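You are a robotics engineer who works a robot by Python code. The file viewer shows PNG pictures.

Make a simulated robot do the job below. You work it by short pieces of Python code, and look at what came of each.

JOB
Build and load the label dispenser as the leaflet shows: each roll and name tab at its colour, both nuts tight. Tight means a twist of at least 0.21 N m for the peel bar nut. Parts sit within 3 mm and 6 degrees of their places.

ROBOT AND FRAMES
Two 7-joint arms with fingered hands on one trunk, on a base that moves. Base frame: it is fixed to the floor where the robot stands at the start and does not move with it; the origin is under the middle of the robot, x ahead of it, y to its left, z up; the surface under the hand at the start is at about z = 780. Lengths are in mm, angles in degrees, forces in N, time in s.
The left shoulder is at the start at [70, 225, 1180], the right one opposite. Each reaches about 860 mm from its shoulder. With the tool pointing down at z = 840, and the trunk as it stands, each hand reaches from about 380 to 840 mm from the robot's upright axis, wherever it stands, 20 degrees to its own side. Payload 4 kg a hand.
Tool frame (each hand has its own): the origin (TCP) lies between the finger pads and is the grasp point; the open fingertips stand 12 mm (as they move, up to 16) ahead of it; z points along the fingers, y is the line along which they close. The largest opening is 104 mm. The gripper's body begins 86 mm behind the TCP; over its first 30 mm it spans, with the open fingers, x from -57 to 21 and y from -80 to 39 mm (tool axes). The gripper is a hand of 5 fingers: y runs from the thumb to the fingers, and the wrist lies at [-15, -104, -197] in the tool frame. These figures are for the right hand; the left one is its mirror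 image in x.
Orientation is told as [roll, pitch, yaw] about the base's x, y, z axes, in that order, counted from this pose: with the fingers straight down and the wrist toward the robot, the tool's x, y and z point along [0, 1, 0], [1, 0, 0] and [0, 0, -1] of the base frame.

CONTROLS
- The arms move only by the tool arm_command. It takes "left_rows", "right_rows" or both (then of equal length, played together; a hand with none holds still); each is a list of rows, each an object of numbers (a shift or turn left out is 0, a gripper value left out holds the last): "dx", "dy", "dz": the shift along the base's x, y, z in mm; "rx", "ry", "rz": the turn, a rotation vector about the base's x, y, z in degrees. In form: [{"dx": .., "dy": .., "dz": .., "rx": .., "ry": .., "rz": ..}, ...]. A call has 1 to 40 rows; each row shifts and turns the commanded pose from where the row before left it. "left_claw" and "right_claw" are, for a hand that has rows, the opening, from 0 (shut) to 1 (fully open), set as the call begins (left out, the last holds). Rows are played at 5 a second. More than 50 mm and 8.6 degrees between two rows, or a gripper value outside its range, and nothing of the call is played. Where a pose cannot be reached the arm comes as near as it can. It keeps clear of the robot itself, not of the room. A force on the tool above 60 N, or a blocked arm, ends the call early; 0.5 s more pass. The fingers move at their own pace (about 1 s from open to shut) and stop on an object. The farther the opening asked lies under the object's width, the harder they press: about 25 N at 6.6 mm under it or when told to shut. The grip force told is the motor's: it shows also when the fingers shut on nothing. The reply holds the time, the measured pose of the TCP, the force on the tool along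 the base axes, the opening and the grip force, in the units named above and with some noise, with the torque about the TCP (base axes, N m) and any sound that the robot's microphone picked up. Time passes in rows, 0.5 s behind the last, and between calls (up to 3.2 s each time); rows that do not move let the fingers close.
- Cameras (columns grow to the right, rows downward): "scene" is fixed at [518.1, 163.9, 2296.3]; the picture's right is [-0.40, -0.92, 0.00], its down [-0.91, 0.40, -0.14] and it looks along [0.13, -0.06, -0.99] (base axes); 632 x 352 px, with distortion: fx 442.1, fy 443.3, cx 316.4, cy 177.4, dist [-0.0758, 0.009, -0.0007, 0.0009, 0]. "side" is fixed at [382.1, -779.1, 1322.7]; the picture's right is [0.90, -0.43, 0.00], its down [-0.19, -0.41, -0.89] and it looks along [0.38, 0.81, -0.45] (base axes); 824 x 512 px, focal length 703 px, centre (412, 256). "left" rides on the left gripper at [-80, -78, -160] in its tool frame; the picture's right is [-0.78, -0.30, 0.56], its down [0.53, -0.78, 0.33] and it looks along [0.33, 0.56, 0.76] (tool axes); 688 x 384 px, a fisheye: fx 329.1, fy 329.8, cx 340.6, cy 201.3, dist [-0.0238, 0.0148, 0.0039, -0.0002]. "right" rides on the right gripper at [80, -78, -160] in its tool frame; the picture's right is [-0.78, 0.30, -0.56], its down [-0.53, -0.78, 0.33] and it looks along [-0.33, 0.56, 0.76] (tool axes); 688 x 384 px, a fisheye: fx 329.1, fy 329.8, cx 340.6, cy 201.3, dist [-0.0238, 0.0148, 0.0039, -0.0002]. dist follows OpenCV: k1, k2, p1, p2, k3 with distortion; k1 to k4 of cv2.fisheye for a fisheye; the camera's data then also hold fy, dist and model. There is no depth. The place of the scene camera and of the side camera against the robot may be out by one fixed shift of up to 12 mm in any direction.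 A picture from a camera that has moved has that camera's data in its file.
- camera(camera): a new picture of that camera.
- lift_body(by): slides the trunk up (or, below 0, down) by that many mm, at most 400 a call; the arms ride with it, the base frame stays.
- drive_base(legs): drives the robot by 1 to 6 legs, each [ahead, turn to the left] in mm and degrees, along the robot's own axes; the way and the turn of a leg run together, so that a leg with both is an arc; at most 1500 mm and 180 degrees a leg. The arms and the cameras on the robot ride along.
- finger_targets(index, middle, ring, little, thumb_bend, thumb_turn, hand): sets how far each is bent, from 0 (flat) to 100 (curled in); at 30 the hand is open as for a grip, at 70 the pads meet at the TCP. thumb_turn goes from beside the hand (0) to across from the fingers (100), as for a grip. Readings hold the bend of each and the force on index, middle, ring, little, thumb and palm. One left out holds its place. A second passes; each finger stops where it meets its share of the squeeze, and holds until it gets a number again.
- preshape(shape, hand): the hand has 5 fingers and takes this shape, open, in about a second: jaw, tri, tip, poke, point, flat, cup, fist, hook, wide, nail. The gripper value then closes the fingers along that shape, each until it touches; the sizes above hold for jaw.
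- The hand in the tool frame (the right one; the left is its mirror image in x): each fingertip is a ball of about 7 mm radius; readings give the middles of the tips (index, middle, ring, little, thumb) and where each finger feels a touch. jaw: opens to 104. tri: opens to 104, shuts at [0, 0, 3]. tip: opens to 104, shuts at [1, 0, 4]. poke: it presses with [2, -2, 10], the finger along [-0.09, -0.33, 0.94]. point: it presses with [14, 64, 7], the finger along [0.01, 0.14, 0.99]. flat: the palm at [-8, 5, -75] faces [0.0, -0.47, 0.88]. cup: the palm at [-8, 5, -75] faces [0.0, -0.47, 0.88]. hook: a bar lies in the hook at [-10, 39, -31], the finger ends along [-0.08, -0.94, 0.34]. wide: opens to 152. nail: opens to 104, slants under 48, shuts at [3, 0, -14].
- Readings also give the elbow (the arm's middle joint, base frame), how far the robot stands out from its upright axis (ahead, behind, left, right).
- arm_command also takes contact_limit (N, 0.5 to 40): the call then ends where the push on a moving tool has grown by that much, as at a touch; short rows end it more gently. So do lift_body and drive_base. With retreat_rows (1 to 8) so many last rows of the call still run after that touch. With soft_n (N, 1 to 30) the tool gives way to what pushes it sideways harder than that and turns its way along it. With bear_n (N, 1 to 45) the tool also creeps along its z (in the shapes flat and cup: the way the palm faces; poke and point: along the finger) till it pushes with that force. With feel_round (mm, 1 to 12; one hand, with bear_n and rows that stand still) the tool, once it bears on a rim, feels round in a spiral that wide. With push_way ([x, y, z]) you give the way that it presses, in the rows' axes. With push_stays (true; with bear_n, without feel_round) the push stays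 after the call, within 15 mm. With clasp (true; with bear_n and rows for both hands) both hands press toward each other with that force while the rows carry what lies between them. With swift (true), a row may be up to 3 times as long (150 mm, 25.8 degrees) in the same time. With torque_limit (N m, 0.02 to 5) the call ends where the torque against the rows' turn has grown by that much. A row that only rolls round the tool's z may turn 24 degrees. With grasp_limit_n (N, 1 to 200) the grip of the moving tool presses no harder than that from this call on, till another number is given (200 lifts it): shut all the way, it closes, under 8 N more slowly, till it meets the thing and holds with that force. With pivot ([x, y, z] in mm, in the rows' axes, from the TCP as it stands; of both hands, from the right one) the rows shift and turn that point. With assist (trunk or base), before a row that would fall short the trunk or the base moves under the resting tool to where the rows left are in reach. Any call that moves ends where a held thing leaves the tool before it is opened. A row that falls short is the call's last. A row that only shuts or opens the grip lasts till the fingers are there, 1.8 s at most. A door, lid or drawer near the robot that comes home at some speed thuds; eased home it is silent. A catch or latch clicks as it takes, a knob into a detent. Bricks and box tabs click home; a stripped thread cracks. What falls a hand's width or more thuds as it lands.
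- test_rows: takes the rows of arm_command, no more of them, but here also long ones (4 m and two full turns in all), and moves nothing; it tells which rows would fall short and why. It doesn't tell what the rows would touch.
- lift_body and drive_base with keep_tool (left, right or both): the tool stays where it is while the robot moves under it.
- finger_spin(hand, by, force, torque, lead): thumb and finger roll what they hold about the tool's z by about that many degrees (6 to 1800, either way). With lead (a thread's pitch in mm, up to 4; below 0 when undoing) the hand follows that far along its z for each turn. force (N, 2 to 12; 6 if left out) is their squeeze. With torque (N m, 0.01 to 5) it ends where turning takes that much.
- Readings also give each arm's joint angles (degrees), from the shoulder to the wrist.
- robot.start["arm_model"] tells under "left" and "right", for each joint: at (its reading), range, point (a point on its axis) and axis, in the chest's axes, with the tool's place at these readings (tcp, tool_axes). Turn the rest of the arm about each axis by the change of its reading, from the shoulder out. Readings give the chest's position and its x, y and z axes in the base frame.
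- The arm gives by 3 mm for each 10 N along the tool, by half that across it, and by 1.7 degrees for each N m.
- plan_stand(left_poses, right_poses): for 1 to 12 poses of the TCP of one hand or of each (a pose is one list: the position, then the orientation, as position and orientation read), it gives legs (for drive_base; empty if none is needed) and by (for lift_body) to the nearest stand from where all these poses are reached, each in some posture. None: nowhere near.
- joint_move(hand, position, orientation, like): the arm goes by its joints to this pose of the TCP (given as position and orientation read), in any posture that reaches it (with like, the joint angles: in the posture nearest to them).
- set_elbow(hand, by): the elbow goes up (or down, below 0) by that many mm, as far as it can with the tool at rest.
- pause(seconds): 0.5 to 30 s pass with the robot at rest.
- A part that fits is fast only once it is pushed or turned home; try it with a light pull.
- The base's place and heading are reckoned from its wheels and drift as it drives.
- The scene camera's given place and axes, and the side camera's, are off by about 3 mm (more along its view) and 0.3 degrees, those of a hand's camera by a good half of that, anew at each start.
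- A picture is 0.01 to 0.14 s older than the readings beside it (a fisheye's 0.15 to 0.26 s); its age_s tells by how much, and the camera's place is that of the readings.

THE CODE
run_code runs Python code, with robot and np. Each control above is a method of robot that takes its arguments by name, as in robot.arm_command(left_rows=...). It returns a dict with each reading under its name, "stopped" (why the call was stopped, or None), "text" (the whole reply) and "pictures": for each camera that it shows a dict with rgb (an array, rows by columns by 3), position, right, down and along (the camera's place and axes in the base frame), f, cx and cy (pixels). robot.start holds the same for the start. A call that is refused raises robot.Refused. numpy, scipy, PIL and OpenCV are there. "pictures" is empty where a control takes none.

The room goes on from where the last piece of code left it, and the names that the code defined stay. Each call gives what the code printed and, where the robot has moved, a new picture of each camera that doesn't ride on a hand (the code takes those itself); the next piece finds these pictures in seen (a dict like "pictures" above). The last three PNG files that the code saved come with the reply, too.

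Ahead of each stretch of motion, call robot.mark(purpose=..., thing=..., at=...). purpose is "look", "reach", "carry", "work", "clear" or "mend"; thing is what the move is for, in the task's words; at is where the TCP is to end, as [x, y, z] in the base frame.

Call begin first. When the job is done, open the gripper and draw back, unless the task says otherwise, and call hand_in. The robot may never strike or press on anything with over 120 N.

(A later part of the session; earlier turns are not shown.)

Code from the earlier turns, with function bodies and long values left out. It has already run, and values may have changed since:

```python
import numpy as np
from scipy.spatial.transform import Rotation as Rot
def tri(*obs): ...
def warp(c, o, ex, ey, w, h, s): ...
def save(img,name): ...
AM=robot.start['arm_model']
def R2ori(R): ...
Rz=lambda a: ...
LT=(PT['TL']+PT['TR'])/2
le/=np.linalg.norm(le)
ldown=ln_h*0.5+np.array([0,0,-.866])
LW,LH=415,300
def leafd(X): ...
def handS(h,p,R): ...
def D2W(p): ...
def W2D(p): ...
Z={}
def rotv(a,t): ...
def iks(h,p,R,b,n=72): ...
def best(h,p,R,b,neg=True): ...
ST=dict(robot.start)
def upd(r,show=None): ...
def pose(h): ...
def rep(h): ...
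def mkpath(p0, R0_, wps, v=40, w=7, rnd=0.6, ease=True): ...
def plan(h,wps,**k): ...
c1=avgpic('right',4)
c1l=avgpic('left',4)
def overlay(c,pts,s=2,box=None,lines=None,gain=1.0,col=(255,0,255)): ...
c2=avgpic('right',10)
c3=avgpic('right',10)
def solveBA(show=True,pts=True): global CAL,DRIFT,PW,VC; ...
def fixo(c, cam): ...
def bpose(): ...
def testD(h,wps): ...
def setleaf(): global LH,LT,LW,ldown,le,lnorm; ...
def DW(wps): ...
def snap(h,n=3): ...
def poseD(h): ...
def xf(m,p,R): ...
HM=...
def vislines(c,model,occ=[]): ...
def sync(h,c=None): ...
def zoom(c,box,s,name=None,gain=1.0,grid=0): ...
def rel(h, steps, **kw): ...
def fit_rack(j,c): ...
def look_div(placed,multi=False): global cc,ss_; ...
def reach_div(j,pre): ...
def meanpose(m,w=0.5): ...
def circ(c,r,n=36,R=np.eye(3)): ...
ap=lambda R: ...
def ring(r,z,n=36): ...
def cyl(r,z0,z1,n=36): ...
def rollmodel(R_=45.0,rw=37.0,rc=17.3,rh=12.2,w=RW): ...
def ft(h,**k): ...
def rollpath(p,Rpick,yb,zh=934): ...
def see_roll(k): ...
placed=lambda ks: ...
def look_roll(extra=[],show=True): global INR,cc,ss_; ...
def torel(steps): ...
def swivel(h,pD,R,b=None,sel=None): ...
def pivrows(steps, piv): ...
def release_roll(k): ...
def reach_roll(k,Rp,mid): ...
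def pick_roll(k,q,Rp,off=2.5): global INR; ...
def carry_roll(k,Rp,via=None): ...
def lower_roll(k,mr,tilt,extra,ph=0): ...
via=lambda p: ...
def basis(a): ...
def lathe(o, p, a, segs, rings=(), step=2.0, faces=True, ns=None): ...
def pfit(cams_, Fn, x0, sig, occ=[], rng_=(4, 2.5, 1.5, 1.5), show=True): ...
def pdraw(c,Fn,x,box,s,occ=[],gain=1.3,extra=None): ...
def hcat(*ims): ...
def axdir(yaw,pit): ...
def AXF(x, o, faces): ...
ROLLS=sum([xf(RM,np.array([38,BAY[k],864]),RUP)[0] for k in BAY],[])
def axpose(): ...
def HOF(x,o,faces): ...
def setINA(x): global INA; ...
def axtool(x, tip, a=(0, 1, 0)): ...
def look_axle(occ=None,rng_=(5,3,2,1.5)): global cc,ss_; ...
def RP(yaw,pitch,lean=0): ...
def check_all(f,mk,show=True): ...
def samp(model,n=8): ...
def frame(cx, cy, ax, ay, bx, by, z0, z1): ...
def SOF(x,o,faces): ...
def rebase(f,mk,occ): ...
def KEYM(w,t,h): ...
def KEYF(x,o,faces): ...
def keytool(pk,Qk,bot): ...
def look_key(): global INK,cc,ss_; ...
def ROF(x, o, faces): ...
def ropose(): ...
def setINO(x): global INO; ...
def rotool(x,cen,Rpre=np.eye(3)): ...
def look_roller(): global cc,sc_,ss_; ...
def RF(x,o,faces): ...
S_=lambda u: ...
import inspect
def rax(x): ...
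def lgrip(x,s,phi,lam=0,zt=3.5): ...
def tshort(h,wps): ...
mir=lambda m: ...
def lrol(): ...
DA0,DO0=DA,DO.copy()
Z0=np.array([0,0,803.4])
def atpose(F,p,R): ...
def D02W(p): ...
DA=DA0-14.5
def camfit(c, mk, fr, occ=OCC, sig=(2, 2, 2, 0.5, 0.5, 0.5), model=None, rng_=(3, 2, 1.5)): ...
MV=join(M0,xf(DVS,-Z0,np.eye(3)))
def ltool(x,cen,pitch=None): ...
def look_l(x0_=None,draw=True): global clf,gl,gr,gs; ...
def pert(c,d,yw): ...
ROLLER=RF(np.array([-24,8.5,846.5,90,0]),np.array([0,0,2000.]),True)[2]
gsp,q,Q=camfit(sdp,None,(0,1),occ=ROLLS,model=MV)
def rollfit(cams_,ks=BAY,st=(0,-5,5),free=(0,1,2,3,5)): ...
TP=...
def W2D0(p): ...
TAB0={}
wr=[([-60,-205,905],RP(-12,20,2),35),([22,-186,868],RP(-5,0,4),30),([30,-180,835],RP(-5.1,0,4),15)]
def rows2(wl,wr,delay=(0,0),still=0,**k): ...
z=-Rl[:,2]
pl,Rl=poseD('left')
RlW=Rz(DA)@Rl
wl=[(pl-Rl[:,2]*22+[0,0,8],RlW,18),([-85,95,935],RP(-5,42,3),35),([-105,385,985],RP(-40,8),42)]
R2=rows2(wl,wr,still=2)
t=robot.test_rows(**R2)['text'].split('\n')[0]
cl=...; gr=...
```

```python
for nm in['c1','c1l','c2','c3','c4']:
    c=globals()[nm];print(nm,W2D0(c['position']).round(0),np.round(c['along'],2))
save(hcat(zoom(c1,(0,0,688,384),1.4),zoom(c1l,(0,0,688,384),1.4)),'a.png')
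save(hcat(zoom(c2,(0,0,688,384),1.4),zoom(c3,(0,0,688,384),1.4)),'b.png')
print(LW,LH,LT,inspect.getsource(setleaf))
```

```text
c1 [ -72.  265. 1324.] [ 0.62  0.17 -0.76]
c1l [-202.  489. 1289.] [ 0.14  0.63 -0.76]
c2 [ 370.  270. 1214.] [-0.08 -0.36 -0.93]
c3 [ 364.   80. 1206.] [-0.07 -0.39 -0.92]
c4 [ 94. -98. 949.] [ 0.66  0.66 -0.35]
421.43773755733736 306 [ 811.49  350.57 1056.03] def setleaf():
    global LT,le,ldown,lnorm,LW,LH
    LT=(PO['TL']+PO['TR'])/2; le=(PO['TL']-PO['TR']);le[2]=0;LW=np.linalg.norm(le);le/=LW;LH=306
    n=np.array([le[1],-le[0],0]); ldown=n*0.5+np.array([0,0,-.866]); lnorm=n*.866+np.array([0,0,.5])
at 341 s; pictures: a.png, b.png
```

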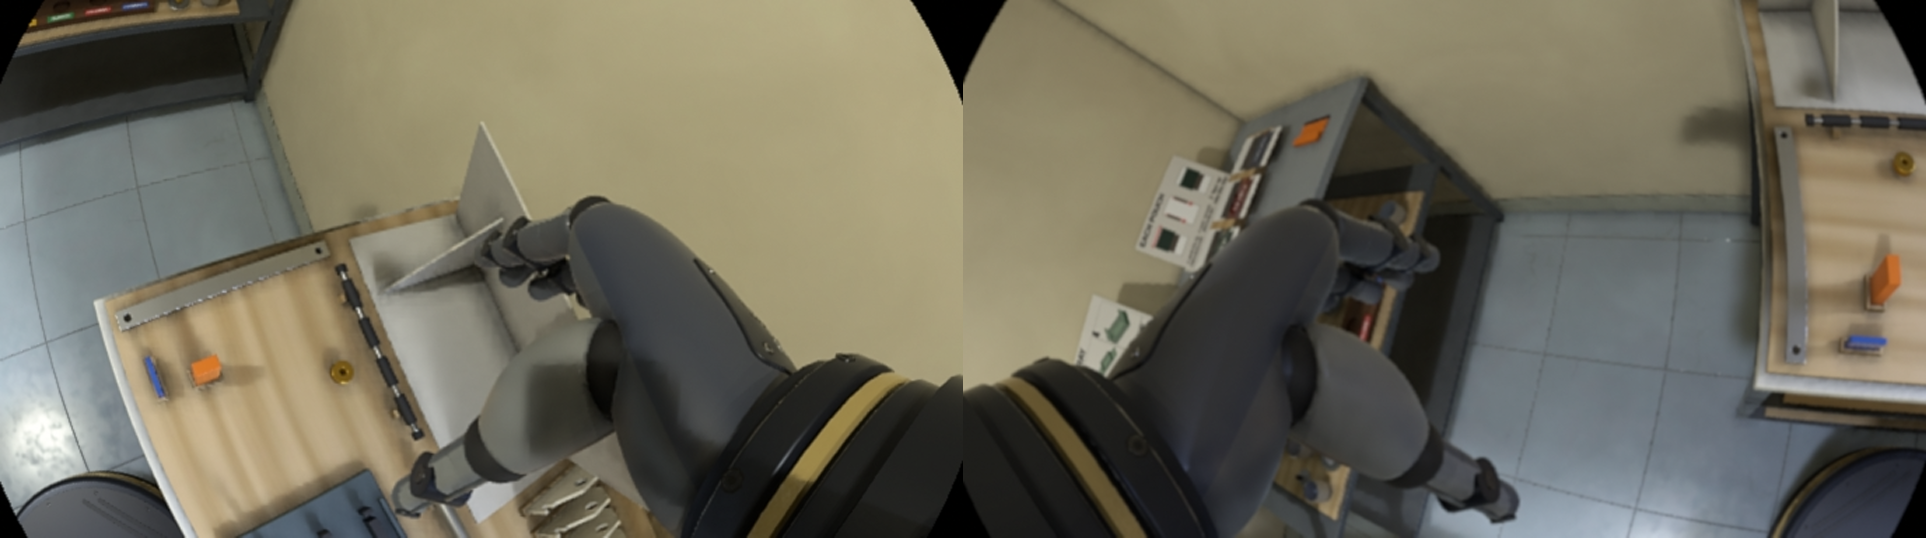

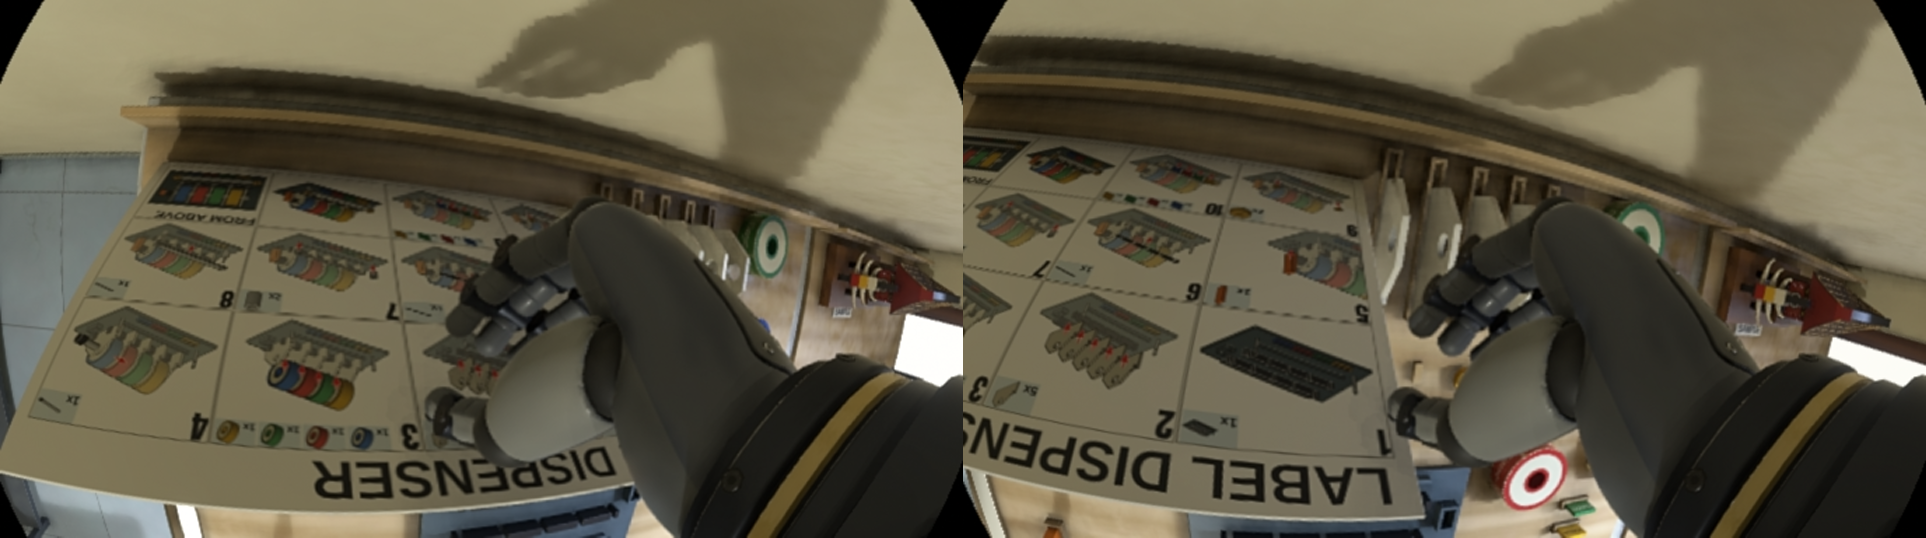

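```python
def lf(c,u0,u1,v0,v1,s):
    img=warp(c,LT-le*(LW/2)+le*u0+ldown*v0,le,ldown,u1-u0,v1-v0,s).astype(float);return np.clip((img/ np.percentile(img,98))*255,0,255).astype(np.uint8)
cA=VC['c2'];cB=VC['c3']
cA=fixo(c2,'right');cB=fixo(c3,'right')
save(lf(cA,200,425,115,310,8),'a.png');save(lf(cB,0,230,195,310,8),'b.png')
save(hcat(zoom(c1,(70,160,250,250),6),zoom(c1l,(560,80,630,280),5)),'c.png')
```

```text
at 341 s; pictures: a.png, b.png, c.png
```

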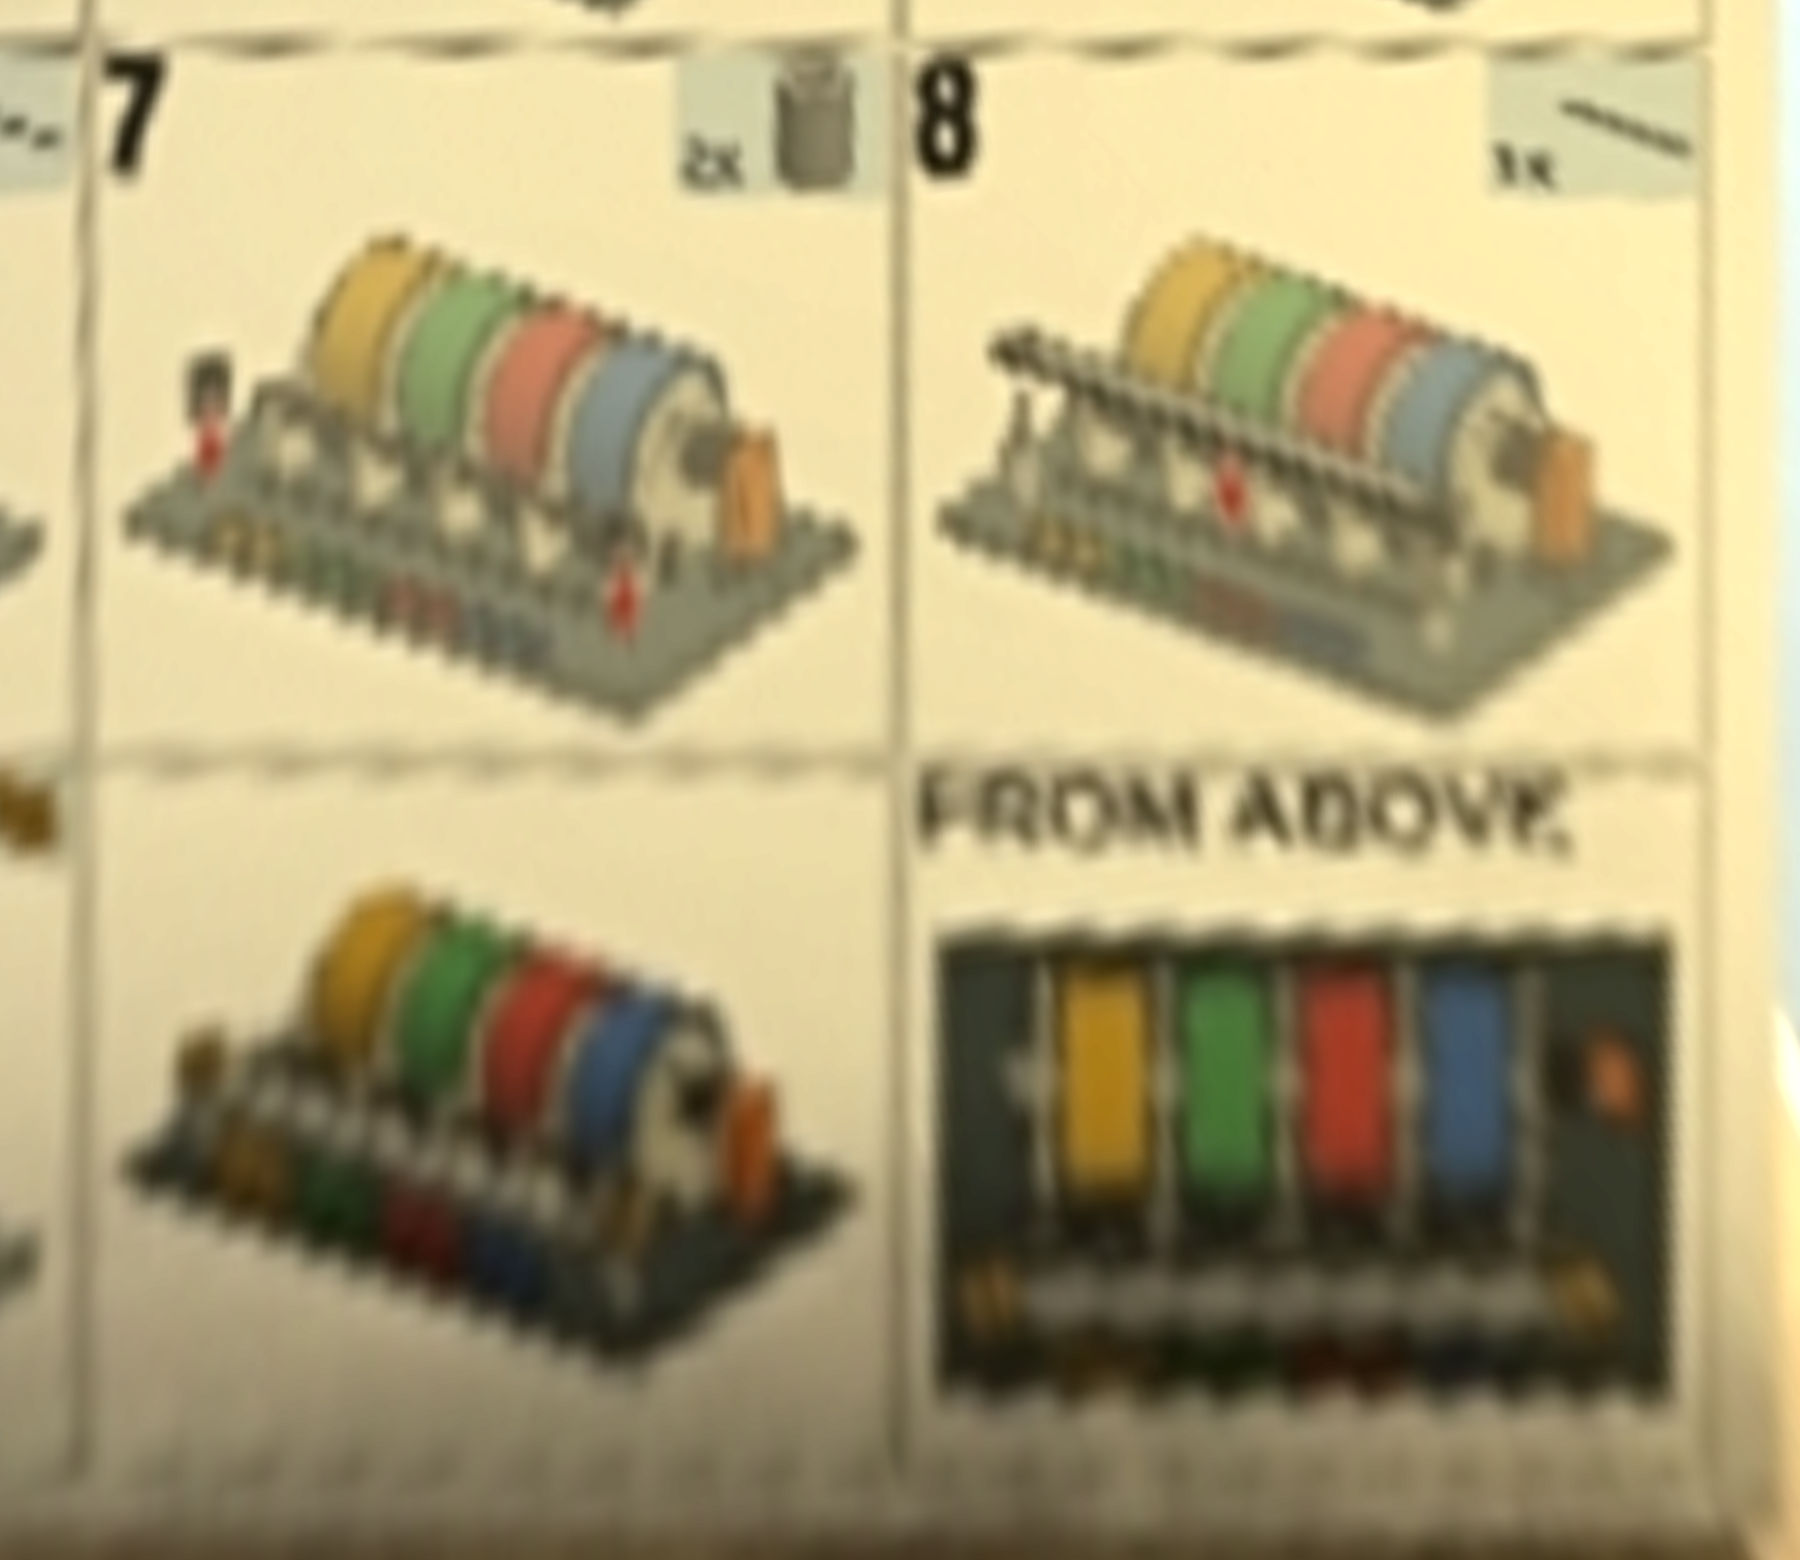

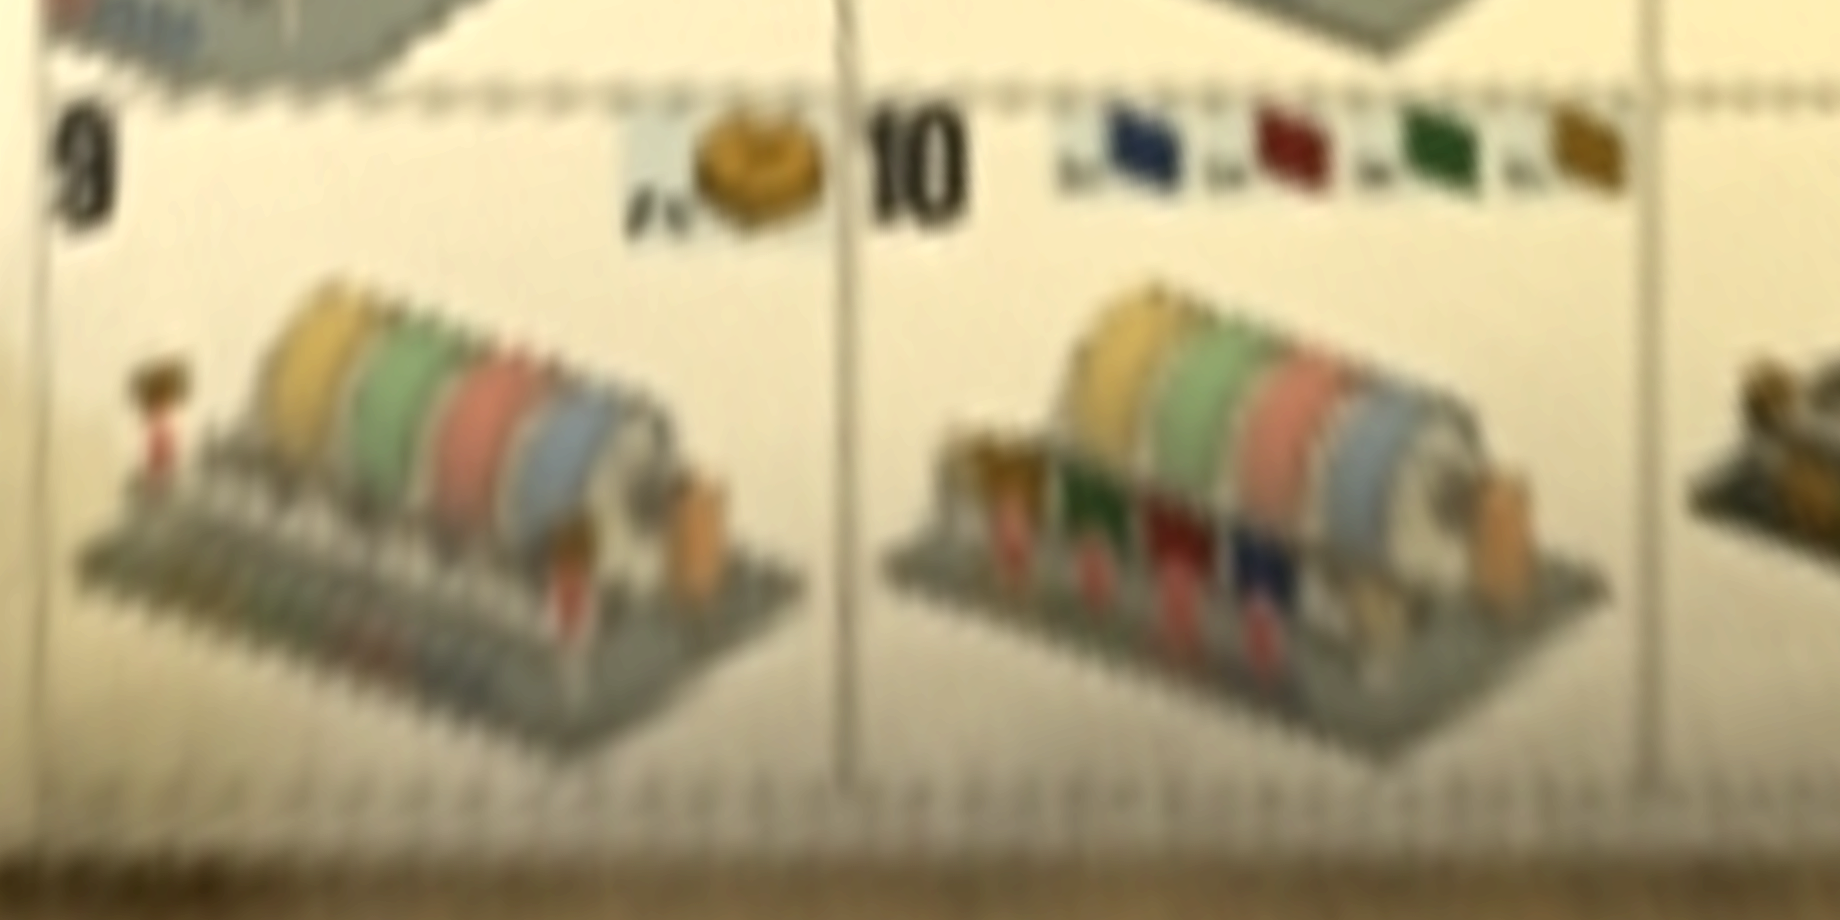

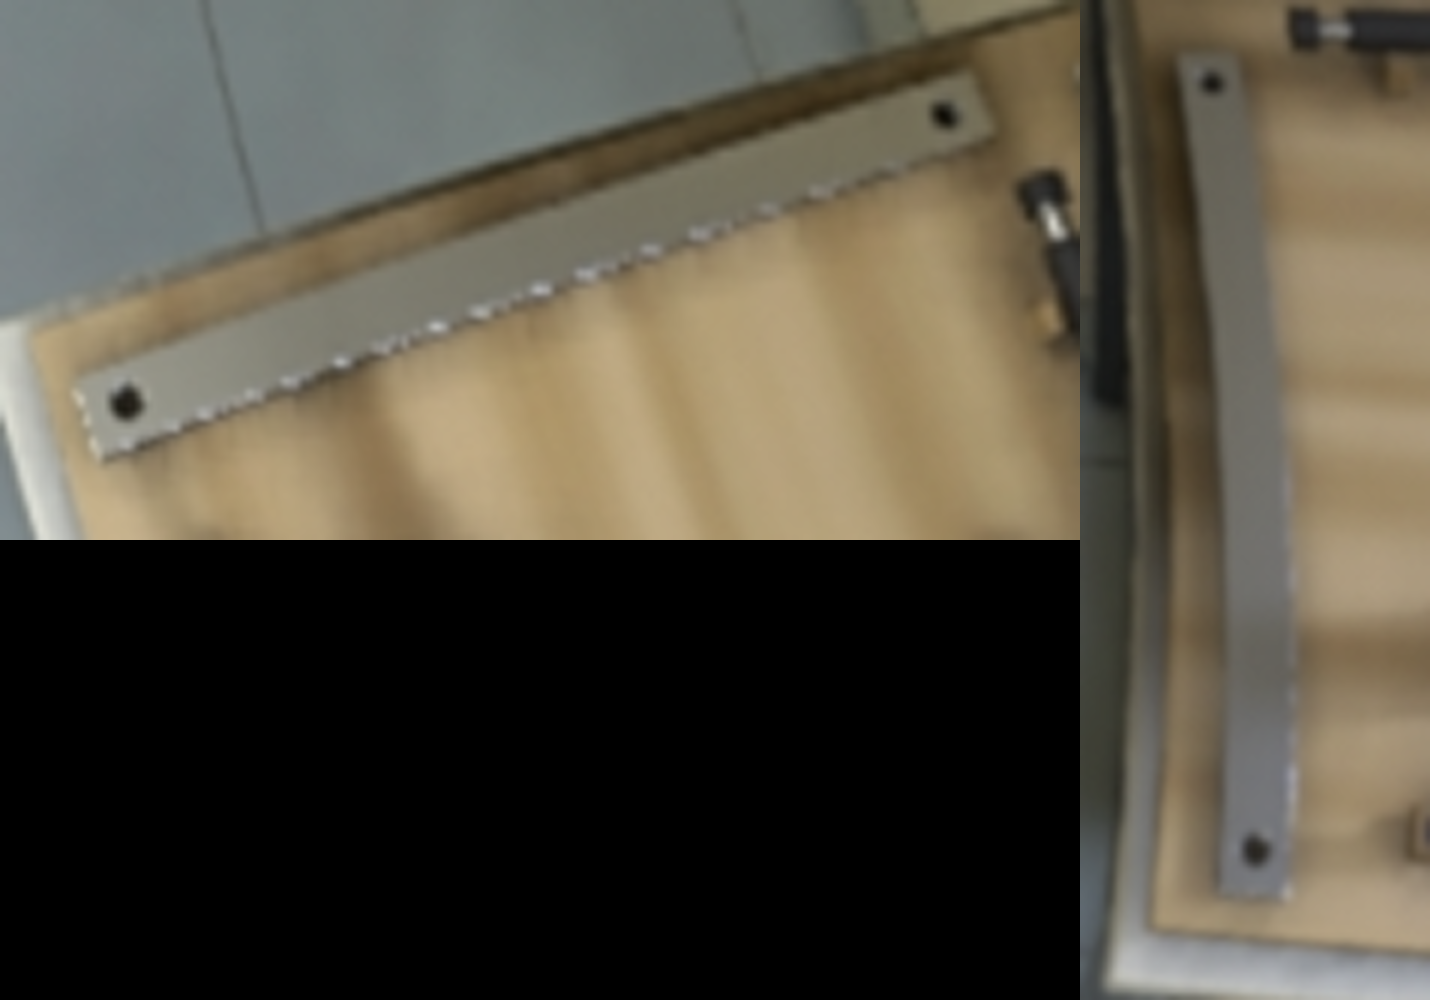

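```python
def E_(p0): return W2D(D02W(p0))
pe=E_([32,424,900]);print(pe)
cands={'A':[([-80,110,945],RP(-20,42,3),35),([-75,300,965],RP(-70,30),42),(pe,RP(-75.5,0),40)],
'B':[([-70,100,945],RP(-30,42,3),35),([-50,260,965],RP(-80,32),42),(pe,RP(-75.5,0),40)],
'C':[([-80,110,945],RP(-20,50,3),35),([-60,330,965],RP(-70,42),42),(pe,RP(-75.5,0),40)]}
for k,w in cands.items():
    wl=[(pl-Rl[:,2]*22+[0,0,8],RlW,18)]+w;rows=plan('left',DW(wl));print(k,len(rows),robot.test_rows(left_rows=rows)['text'].split('\n')[0][:200])
    # track the joints with my own model
    q=np.array(ST['left_joint angles']);b=bpose();o=[]
    for pp,RR in mkpath(*pose('left'),DW(wl))[1::2]:
        Q,d,El=iks('left',pp,RR,b,n=180);Q=(Q+180)%360-180;i=np.argmin(np.linalg.norm((Q-q+180)%360-180,axis=1));q=Q[i];o.append(q.round(0).astype(int).tolist())
    print(o)
```

```text
[-87.75 500.26 900.  ]
A 20 every row is in reach
[[18, 8, -103, 74, 102, 98, -67], [24, 23, -105, 98, 107, 88, -74], [33, 39, -109, 117, 115, 76, -76], [42, 55, -112, 123, 114, 55, -69], [52, 67, -114, 120, 96, 32, -48], [81, 69, -140, 113, 56, 30, -4], [100, 61, -161, 101, 37, 44, 20], [106, 57, -171, 93, 30, 47, 26], [106, 53, -177, 85, 26, 48, 29], [103, 51, -180, 78, 24, 48, 30]]
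B 23 every row is in reach
[[18, 8, -103, 73, 102, 98, -67], [24, 20, -107, 93, 106, 89, -72], [32, 33, -110, 109, 111, 77, -73], [42, 45, -114, 119, 115, 61, -71], [54, 56, -118, 119, 105, 41, -57], [72, 60, -132, 113, 77, 31, -23], [92, 52, -154, 104, 54, 41, 5], [99, 45, -165, 94, 42, 54, 19], [103, 45, -174, 90, 39, 54, 21], [104, 46, -180, 86, 35, 52, 23], [103, 47, 176, 79, 32, 50, 25]]
C 21 every row is in reach
[[18, 8, -103, 73, 102, 98, -67], [24, 23, -107, 96, 104, 90, -71], [32, 40, -111, 114, 106, 76, -70], [44, 55, -117, 117, 98, 59, -55], [58, 65, -125, 112, 76, 46, -27], [76, 66, -140, 101, 49, 49, 5], [85, 63, -148, 87, 32, 62, 24], [93, 63, -156, 83, 24, 59, 30], [99, 61, -164, 81, 17, 53, 34], [102, 57, -171, 78, 13, 48, 37]]
at 341 s; pictures: scene, side
```

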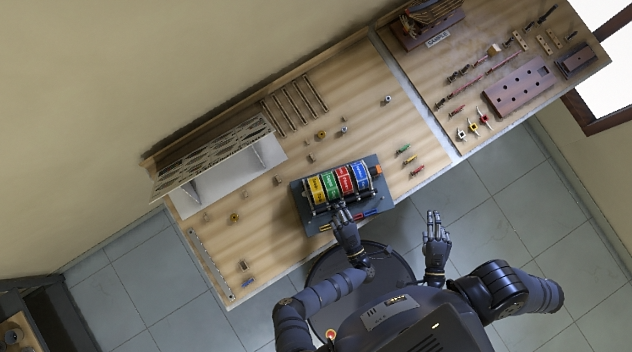

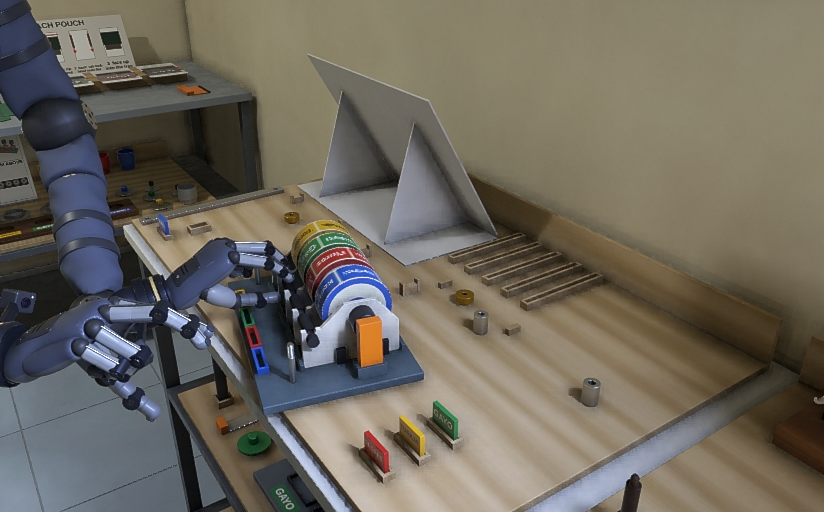

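```python
def FK(h,q,b=None):
    b=b or bpose();z=Z[h];R=np.eye(3);t=np.zeros(3);P=[]
    for i in range(7):
        P.append(R@z['pts'][i]+t);Ri=rotv(z['ax'][i],np.radians(q[i]));t=t+R@(z['pts'][i]-Ri@z['pts'][i]);R=R@Ri
    B=Rz(b[2]);o=np.array([b[0],b[1],b[3]]);return B@(R@z['p']+t)+o,B@R@z['R'],np.array(P)@B.T+o
print(W2D(FK('left',ST['left_joint angles'])[0]),poseD('left')[0])
wl=[(pl-Rl[:,2]*22+[0,0,8],RlW,18),([-85,120,950],RP(-15,45,3),35)]
m,d,Qt,El=best('left',D2W(pe),RP(-75.5,0),bpose());print(m,Qt,W2D(El))
q=np.array(ST['left_joint angles']);Q,d,El=iks('left',D2W(wl[-1][0]),wl[-1][1],bpose(),n=180);Q=(Q+180)%360-180;q0=Q[np.argmin(np.linalg.norm(Q-q,axis=1))];print(q0)
for f in np.linspace(0,1,9):
    pp,RR,P=FK('left',q0+(Qt-q0)*f);S,r_=handS('left',pp,RR);print(W2D0(pp).round(0),R2ori(Rz(-DA0)@RR).round(0),'low',(S[:,2]-r_).min().round(0),'leaf',(leafd(S)-r_).min().round(0))
```

```text
[-41.4   30.54 856.14] [-42.71  29.75 855.72]
48.98756797620081 [ 15.86  69.85 -39.    77.75 115.01 -65.27 -98.82] [-375.51  558.74 1231.75]
[  32.54   41.95 -109.88  120.23  114.09   78.59  -75.82]
[-61.  55. 950.] [  3. -45. -30.] low 927.0 leaf 272.0
[-29.  54. 923.] [ 11. -42. -43.] low 901.0 leaf 245.0
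[  0.  71. 894.] [ 17. -36. -55.] low 874.0 leaf 224.0
[ 26. 105. 868.] [ 20. -28. -64.] low 850.0 leaf 211.0
[ 46. 154. 849.] [ 20. -21. -70.] low 832.0 leaf 202.0
[ 57. 216. 840.] [ 17. -13. -76.] low 826.0 leaf 194.0
[ 59. 285. 844.] [ 13.  -7. -81.] low 832.0 leaf 186.0
[ 50. 356. 864.] [  7.  -2. -85.] low 853.0 leaf 169.0
[ 32. 424. 900.] [ -0.  -0. -90.] low 890.0 leaf 172.0
at 341 s; pictures: none, as the robot has not moved
```

```python
def track(h,wps,q=None,**k):
    q=np.array(ST[h+'_joint angles']) if q is None else q;b=bpose();rg=np.array(AM[h]['range']);o=[]
    for pp,RR in mkpath(*pose(h),DW(wps),**k):
        Q,d,El=iks(h,pp,RR,b,n=240)
        if Q is None: o.append(q*np.nan);continue
        Q=(Q+180)%360-180;mg=np.minimum(Q-rg[:,0],rg[:,1]-Q).min(1);i=np.argmin(np.linalg.norm(Q-q,axis=1)+1e3*(mg<0)+.15*np.linalg.norm((Q-rg.mean(1))[:,:4],axis=1));q=Q[i];o.append(q)
    return np.array(o)
pe=E_([32,424,930]);m,d,Qt,El=best('left',D2W(pe),RP(-75.5,0),bpose());print(Qt)
for S1 in[([-100,330,1000],RP(-50,40)),([-85,400,990],RP(-70,38)),([-85,400,990],RP(-85,45))]:
    wl=[(pl-Rl[:,2]*22+[0,0,8],RlW,18),([-85,120,945],RP(-15,47,3),35),S1];T_=track('left',wl);q0=T_[-1];print(T_[::3].round(0).astype(int).tolist(),q0)
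    for f in np.linspace(0,1,6):
        pp,RR,P=FK('left',q0+(Qt-q0)*f);S,r_=handS('left',pp,RR);print('  ',W2D0(pp).round(0),R2ori(Rz(-DA0)@RR).round(0),'low',(S[:,2]-r_).min().round(0),'leaf',(leafd(S)-r_).min().round(0))
```

```text
[ 12.95  72.3  -33.29  81.89 114.53 -67.33 -95.46]
[[18, 6, -103, 68, 103, 97, -64], [24, 25, -107, 100, 106, 90, -73], [37, 55, -112, 122, 106, 65, -65], [47, 82, -108, 118, 62, 36, -13]] [  52.01   87.31 -106.04  110.03   29.58   39.55   21.74]
   [ -23.  262. 1000.] [ -0. -40. -65.] low 978.0 leaf 216.0
   [ 73. 333. 958.] [ 20. -24. -62.] low 941.0 leaf 136.0
   [112. 404. 927.] [ 26.  -5. -58.] low 916.0 leaf 111.0
   [102. 447. 907.] [ 22.  10. -60.] low 891.0 leaf 122.0
   [ 67. 449. 904.] [  9.  13. -73.] low 889.0 leaf 145.0
   [ 32. 424. 930.] [ -0.  -0. -90.] low 920.0 leaf 164.0
[[18, 6, -103, 68, 103, 97, -64], [24, 25, -107, 99, 106, 90, -73], [36, 53, -112, 121, 106, 66, -66], [48, 76, -111, 116, 69, 38, -22], [63, 81, -114, 96, 15, 51, 35]] [  64.88   78.56 -111.62   83.56    3.4    65.67   45.35]
   [  9. 326. 990.] [ -0. -38. -84.] low 969.0 leaf 183.0
   [152. 362. 990.] [ 29. -32. -75.] low 971.0 leaf 61.0
   [209. 445. 969.] [ 39. -16. -58.] low 954.0 leaf 18.0
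   [179. 497. 926.] [ 34.   4. -50.] low 912.0 leaf 67.0
   [105. 482. 901.] [ 15.  14. -64.] low 885.0 leaf 119.0
   [ 32. 424. 930.] [ -0.   0. -90.] low 920.0 leaf 164.0
[[18, 6, -103, 68, 103, 97, -64], [24, 25, -107, 100, 106, 90, -73], [36, 52, -112, 120, 105, 66, -65], [51, 71, -117, 114, 71, 44, -25], [70, 74, -128, 96, 28, 55, 22], [74, 67, -129, 71, 11, 83, 38]] [  73.81   65.05 -128.74   66.91    9.23   87.64   38.48]
   [  9. 326. 990.] [   0.  -45. -100.] low 967.0 leaf 166.0
   [162. 325. 974.] [ 35. -37. -89.] low 953.0 leaf 59.0
   [234. 411. 947.] [ 43. -22. -65.] low 930.0 leaf 13.0
   [202. 480. 900.] [ 36.  -1. -51.] low 887.0 leaf 56.0
   [117. 476. 882.] [ 17.  12. -63.] low 866.0 leaf 119.0
   [ 32. 424. 930.] [ -0.  -0. -90.] low 920.0 leaf 164.0
at 341 s; pictures: none, as the robot has not moved
```

```python
rg=np.array(AM['left']['range']);res_=[]
for S1 in[([-95,170,975],RP(-25,45)),([-100,220,990],RP(-35,42)),([-110,260,1000],RP(-35,45))]:
    wl=[(pl-Rl[:,2]*22+[0,0,8],RlW,18),([-80,90,935],RP(-8,52,3),35),S1];q0=track('left',wl)[-1]
    for zt in(930,980):
        pe=E_([32,424,zt]);Q,d,El=iks('left',D2W(pe),RP(-75.5,0),bpose(),n=24);Q=(Q+180)%360-180;mg=np.minimum(Q-rg[:,0],rg[:,1]-Q).min(1)
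        for q1,e,m in zip(Q,El,mg):
            if m<25 or q1[5]>0: continue
            P=[FK('left',q0+(q1-q0)*f) for f in np.linspace(0,1,9)];Ss=[handS('left',a,b_) for a,b_,_ in P]
            print(S1[0],q0.round(0),zt,q1.round(0),int(m),'low',min((S[:,2]-r_).min() for S,r_ in Ss).round(0),'leaf',min((leafd(S)-r_).min() for S,r_ in Ss).round(0),'len',round(sum(np.linalg.norm(a[0]-b_[0]) for a,b_ in zip(P[1:],P))))
```

```text
[-95, 170, 975] [  37.   60. -110.  126.  104.   58.  -62.] 930 [  2.  60.  -8.  82.  99. -80. -91.] 34 low 883.0 leaf 148.0 len 437
[-95, 170, 975] [  37.   60. -110.  126.  104.   58.  -62.] 930 [  8.  70. -25.  82. 110. -70. -94.] 44 low 864.0 leaf 163.0 len 413
[-95, 170, 975] [  37.   60. -110.  126.  104.   58.  -62.] 930 [ 30.  77. -57.  82. 123. -61. -99.] 40 low 851.0 leaf 164.0 len 407
[-95, 170, 975] [  37.   60. -110.  126.  104.   58.  -62.] 930 [  74.   78. -112.   82.  139.  -54. -107.] 25 low 841.0 leaf 164.0 len 411
[-95, 170, 975] [  37.   60. -110.  126.  104.   58.  -62.] 980 [  0.  63.  -1.  87. 100. -85. -86.] 30 low 911.0 leaf 135.0 len 435
[-95, 170, 975] [  37.   60. -110.  126.  104.   58.  -62.] 980 [  4.  73. -15.  87. 111. -74. -89.] 40 low 889.0 leaf 151.0 len 411
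[-95, 170, 975] [  37.   60. -110.  126.  104.   58.  -62.] 980 [ 28.  81. -50.  87. 123. -65. -94.] 40 low 874.0 leaf 158.0 len 406
[-100, 220, 990] [  45.   75. -111.  126.   90.   40.  -43.] 930 [  2.  60.  -8.  82.  99. -80. -91.] 34 low 894.0 leaf 142.0 len 373
[-100, 220, 990] [  45.   75. -111.  126.   90.   40.  -43.] 930 [  8.  70. -25.  82. 110. -70. -94.] 44 low 879.0 leaf 160.0 len 351
[-100, 220, 990] [  45.   75. -111.  126.   90.   40.  -43.] 930 [ 30.  77. -57.  82. 123. -61. -99.] 40 low 867.0 leaf 164.0 len 345
[-100, 220, 990] [  45.   75. -111.  126.   90.   40.  -43.] 930 [  74.   78. -112.   82.  139.  -54. -107.] 25 low 857.0 leaf 164.0 len 352
[-100, 220, 990] [  45.   75. -111.  126.   90.   40.  -43.] 980 [  0.  63.  -1.  87. 100. -85. -86.] 30 low 917.0 leaf 131.0 len 370
[-100, 220, 990] [  45.   75. -111.  126.   90.   40.  -43.] 980 [  4.  73. -15.  87. 111. -74. -89.] 40 low 901.0 leaf 150.0 len 351
[-100, 220, 990] [  45.   75. -111.  126.   90.   40.  -43.] 980 [ 28.  81. -50.  87. 123. -65. -94.] 40 low 890.0 leaf 159.0 len 347
[-110, 260, 1000] [  44.   81. -111.  124.   75.   43.  -29.] 930 [  2.  60.  -8.  82.  99. -80. -91.] 34 low 889.0 leaf 139.0 len 349
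[-110, 260, 1000] [  44.   81. -111.  124.   75.   43.  -29.] 930 [  8.  70. -25.  82. 110. -70. -94.] 44 low 875.0 leaf 159.0 len 325
[-110, 260, 1000] [  44.   81. -111.  124.   75.   43.  -29.] 930 [ 30.  77. -57.  82. 123. -61. -99.] 40 low 865.0 leaf 164.0 len 321
[-110, 260, 1000] [  44.   81. -111.  124.   75.   43.  -29.] 930 [  74.   78. -112.   82.  139.  -54. -107.] 25 low 855.0 leaf 164.0 len 334
[-110, 260, 1000] [  44.   81. -111.  124.   75.   43.  -29.] 980 [  0.  63.  -1.  87. 100. -85. -86.] 30 low 912.0 leaf 126.0 len 348
[-110, 260, 1000] [  44.   81. -111.  124.   75.   43.  -29.] 980 [  4.  73. -15.  87. 111. -74. -89.] 40 low 899.0 leaf 147.0 len 328
[-110, 260, 1000] [  44.   81. -111.  124.   75.   43.  -29.] 980 [ 28.  81. -50.  87. 123. -65. -94.] 40 low 890.0 leaf 159.0 len 327
at 341 s; pictures: none, as the robot has not moved
```

```python
wl=[(pl-Rl[:,2]*22+[0,0,8],RlW,18),([-80,90,935],RP(-8,52,3),35),([-100,220,990],RP(-35,42),40)]
R2=rows2(wl,wr,still=2);t=robot.test_rows(**R2)['text'].split('\n')[0];print(len(R2['left_rows']),t)
if t.startswith('every'):
    robot.mark(purpose='mend',thing='dispenser',at=[float(v) for v in D2W([30,-178,803])])
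    upd(robot.arm_command(**R2,right_claw=0.95),'right');rep('left');print(ST['right_fingertips'])
    cr=fixo(sync('right',snap('right',4)),'right');cl=fixo(sync('left',snap('left',4)),'left');c_push=cr;c_lwait=cl
    gr,q,Q=camfit(cr,HM['open'],(0,1,2,5),occ=ROLLS+ROLLER,model=MV);print(q,np.degrees(Rot.from_matrix(Q).as_rotvec()))
    p,R=poseD('right');print(p,[(Q.T@(p+R@np.array(t_)-q-Z0)+Z0).round(1) for t_ in ST['right_fingertips']])
    save(overlay(gr,None,2.6,None,vislines(gr,xf(MV,Z0,np.eye(3)),ROLLS+ROLLER),1.3),'a.png');save(zoom(cl,(0,0,688,384),2.4),'b.png')
    q0=np.array(ST['left_joint angles']);q1=np.array([0,63,-1,87,100,-85,-86.])
    for f in np.linspace(0,1,7):
        pp,RR,P=FK('left',q0+(q1-q0)*f);S,r_=handS('left',pp,RR);print('  ',W2D0(pp).round(0),R2ori(Rz(-DA0)@RR).round(0),'low',(S[:,2]-r_).min().round(0),'leaf',(leafd(S)-r_).min().round(0))
```

```text
14 every row is in reach
t 343.7 right D [  30.82 -183.4   835.3 ] ori [ 3.9   0.   -4.96] F [0.49 0.15 0.  ] M [-0.01 -0.    0.01] w 97.8 gf 0.1 ff [0.1, 0.0, 0.1, 0.0, 0.0, 0.0] 
   q [6.8, 47.5, -46.2, 107.0, 3.3, -56.2, 71.5] elb [294.8, -382.5, 1115.6] stopped None
t 343.7 left D [-99.87 219.   991.5 ] ori [  0.1  -41.6  -34.76] F [-0.3  -0.03  0.8 ] M [0.01 0.01 0.02] w 18.5 gf 0.1 ff [0.0, 0.1, 0.1, 0.1, 0.0, 0.1] 
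   q [44.4, 74.8, -110.2, 126.7, 90.7, 40.0, -44.4] elb [309.8, 615.6, 1269.4] stopped None
[[8.8, 56.1, 4.5], [-9.5, 55.6, 3.7], [-24.9, -7.0, -55.9], [-36.4, -8.2, -61.7], [0.4, -56.4, 2.1]]
[-0.81 -1.06  0.27] [ 0.   0.  -0.2]
[  29.89 -182.62  834.38] [array([  88. , -177.2,  830.3]), array([  86. , -195.4,  829.8]), array([  21.9, -209.5,  888.1]), array([  19.7, -221.2,  893.1]), array([ -24.8, -176.1,  832. ])]
   [-50. 155. 991.] [ -0. -42. -49.] low 969.0 leaf 245.0
   [-12. 160. 958.] [ 11. -32. -65.] low 938.0 leaf 211.0
   [ 28. 186. 937.] [ 16. -21. -74.] low 921.0 leaf 178.0
   [ 59. 232. 931.] [ 16. -11. -79.] low 917.0 leaf 153.0
   [ 73. 292. 937.] [ 13.  -3. -82.] low 926.0 leaf 134.0
   [ 64. 359. 954.] [  7.   1. -86.] low 943.0 leaf 135.0
   [ 30. 427. 980.] [ -1.   0. -90.] low 970.0 leaf 161.0
at 344 s; pictures: scene, side, a.png, b.png
```

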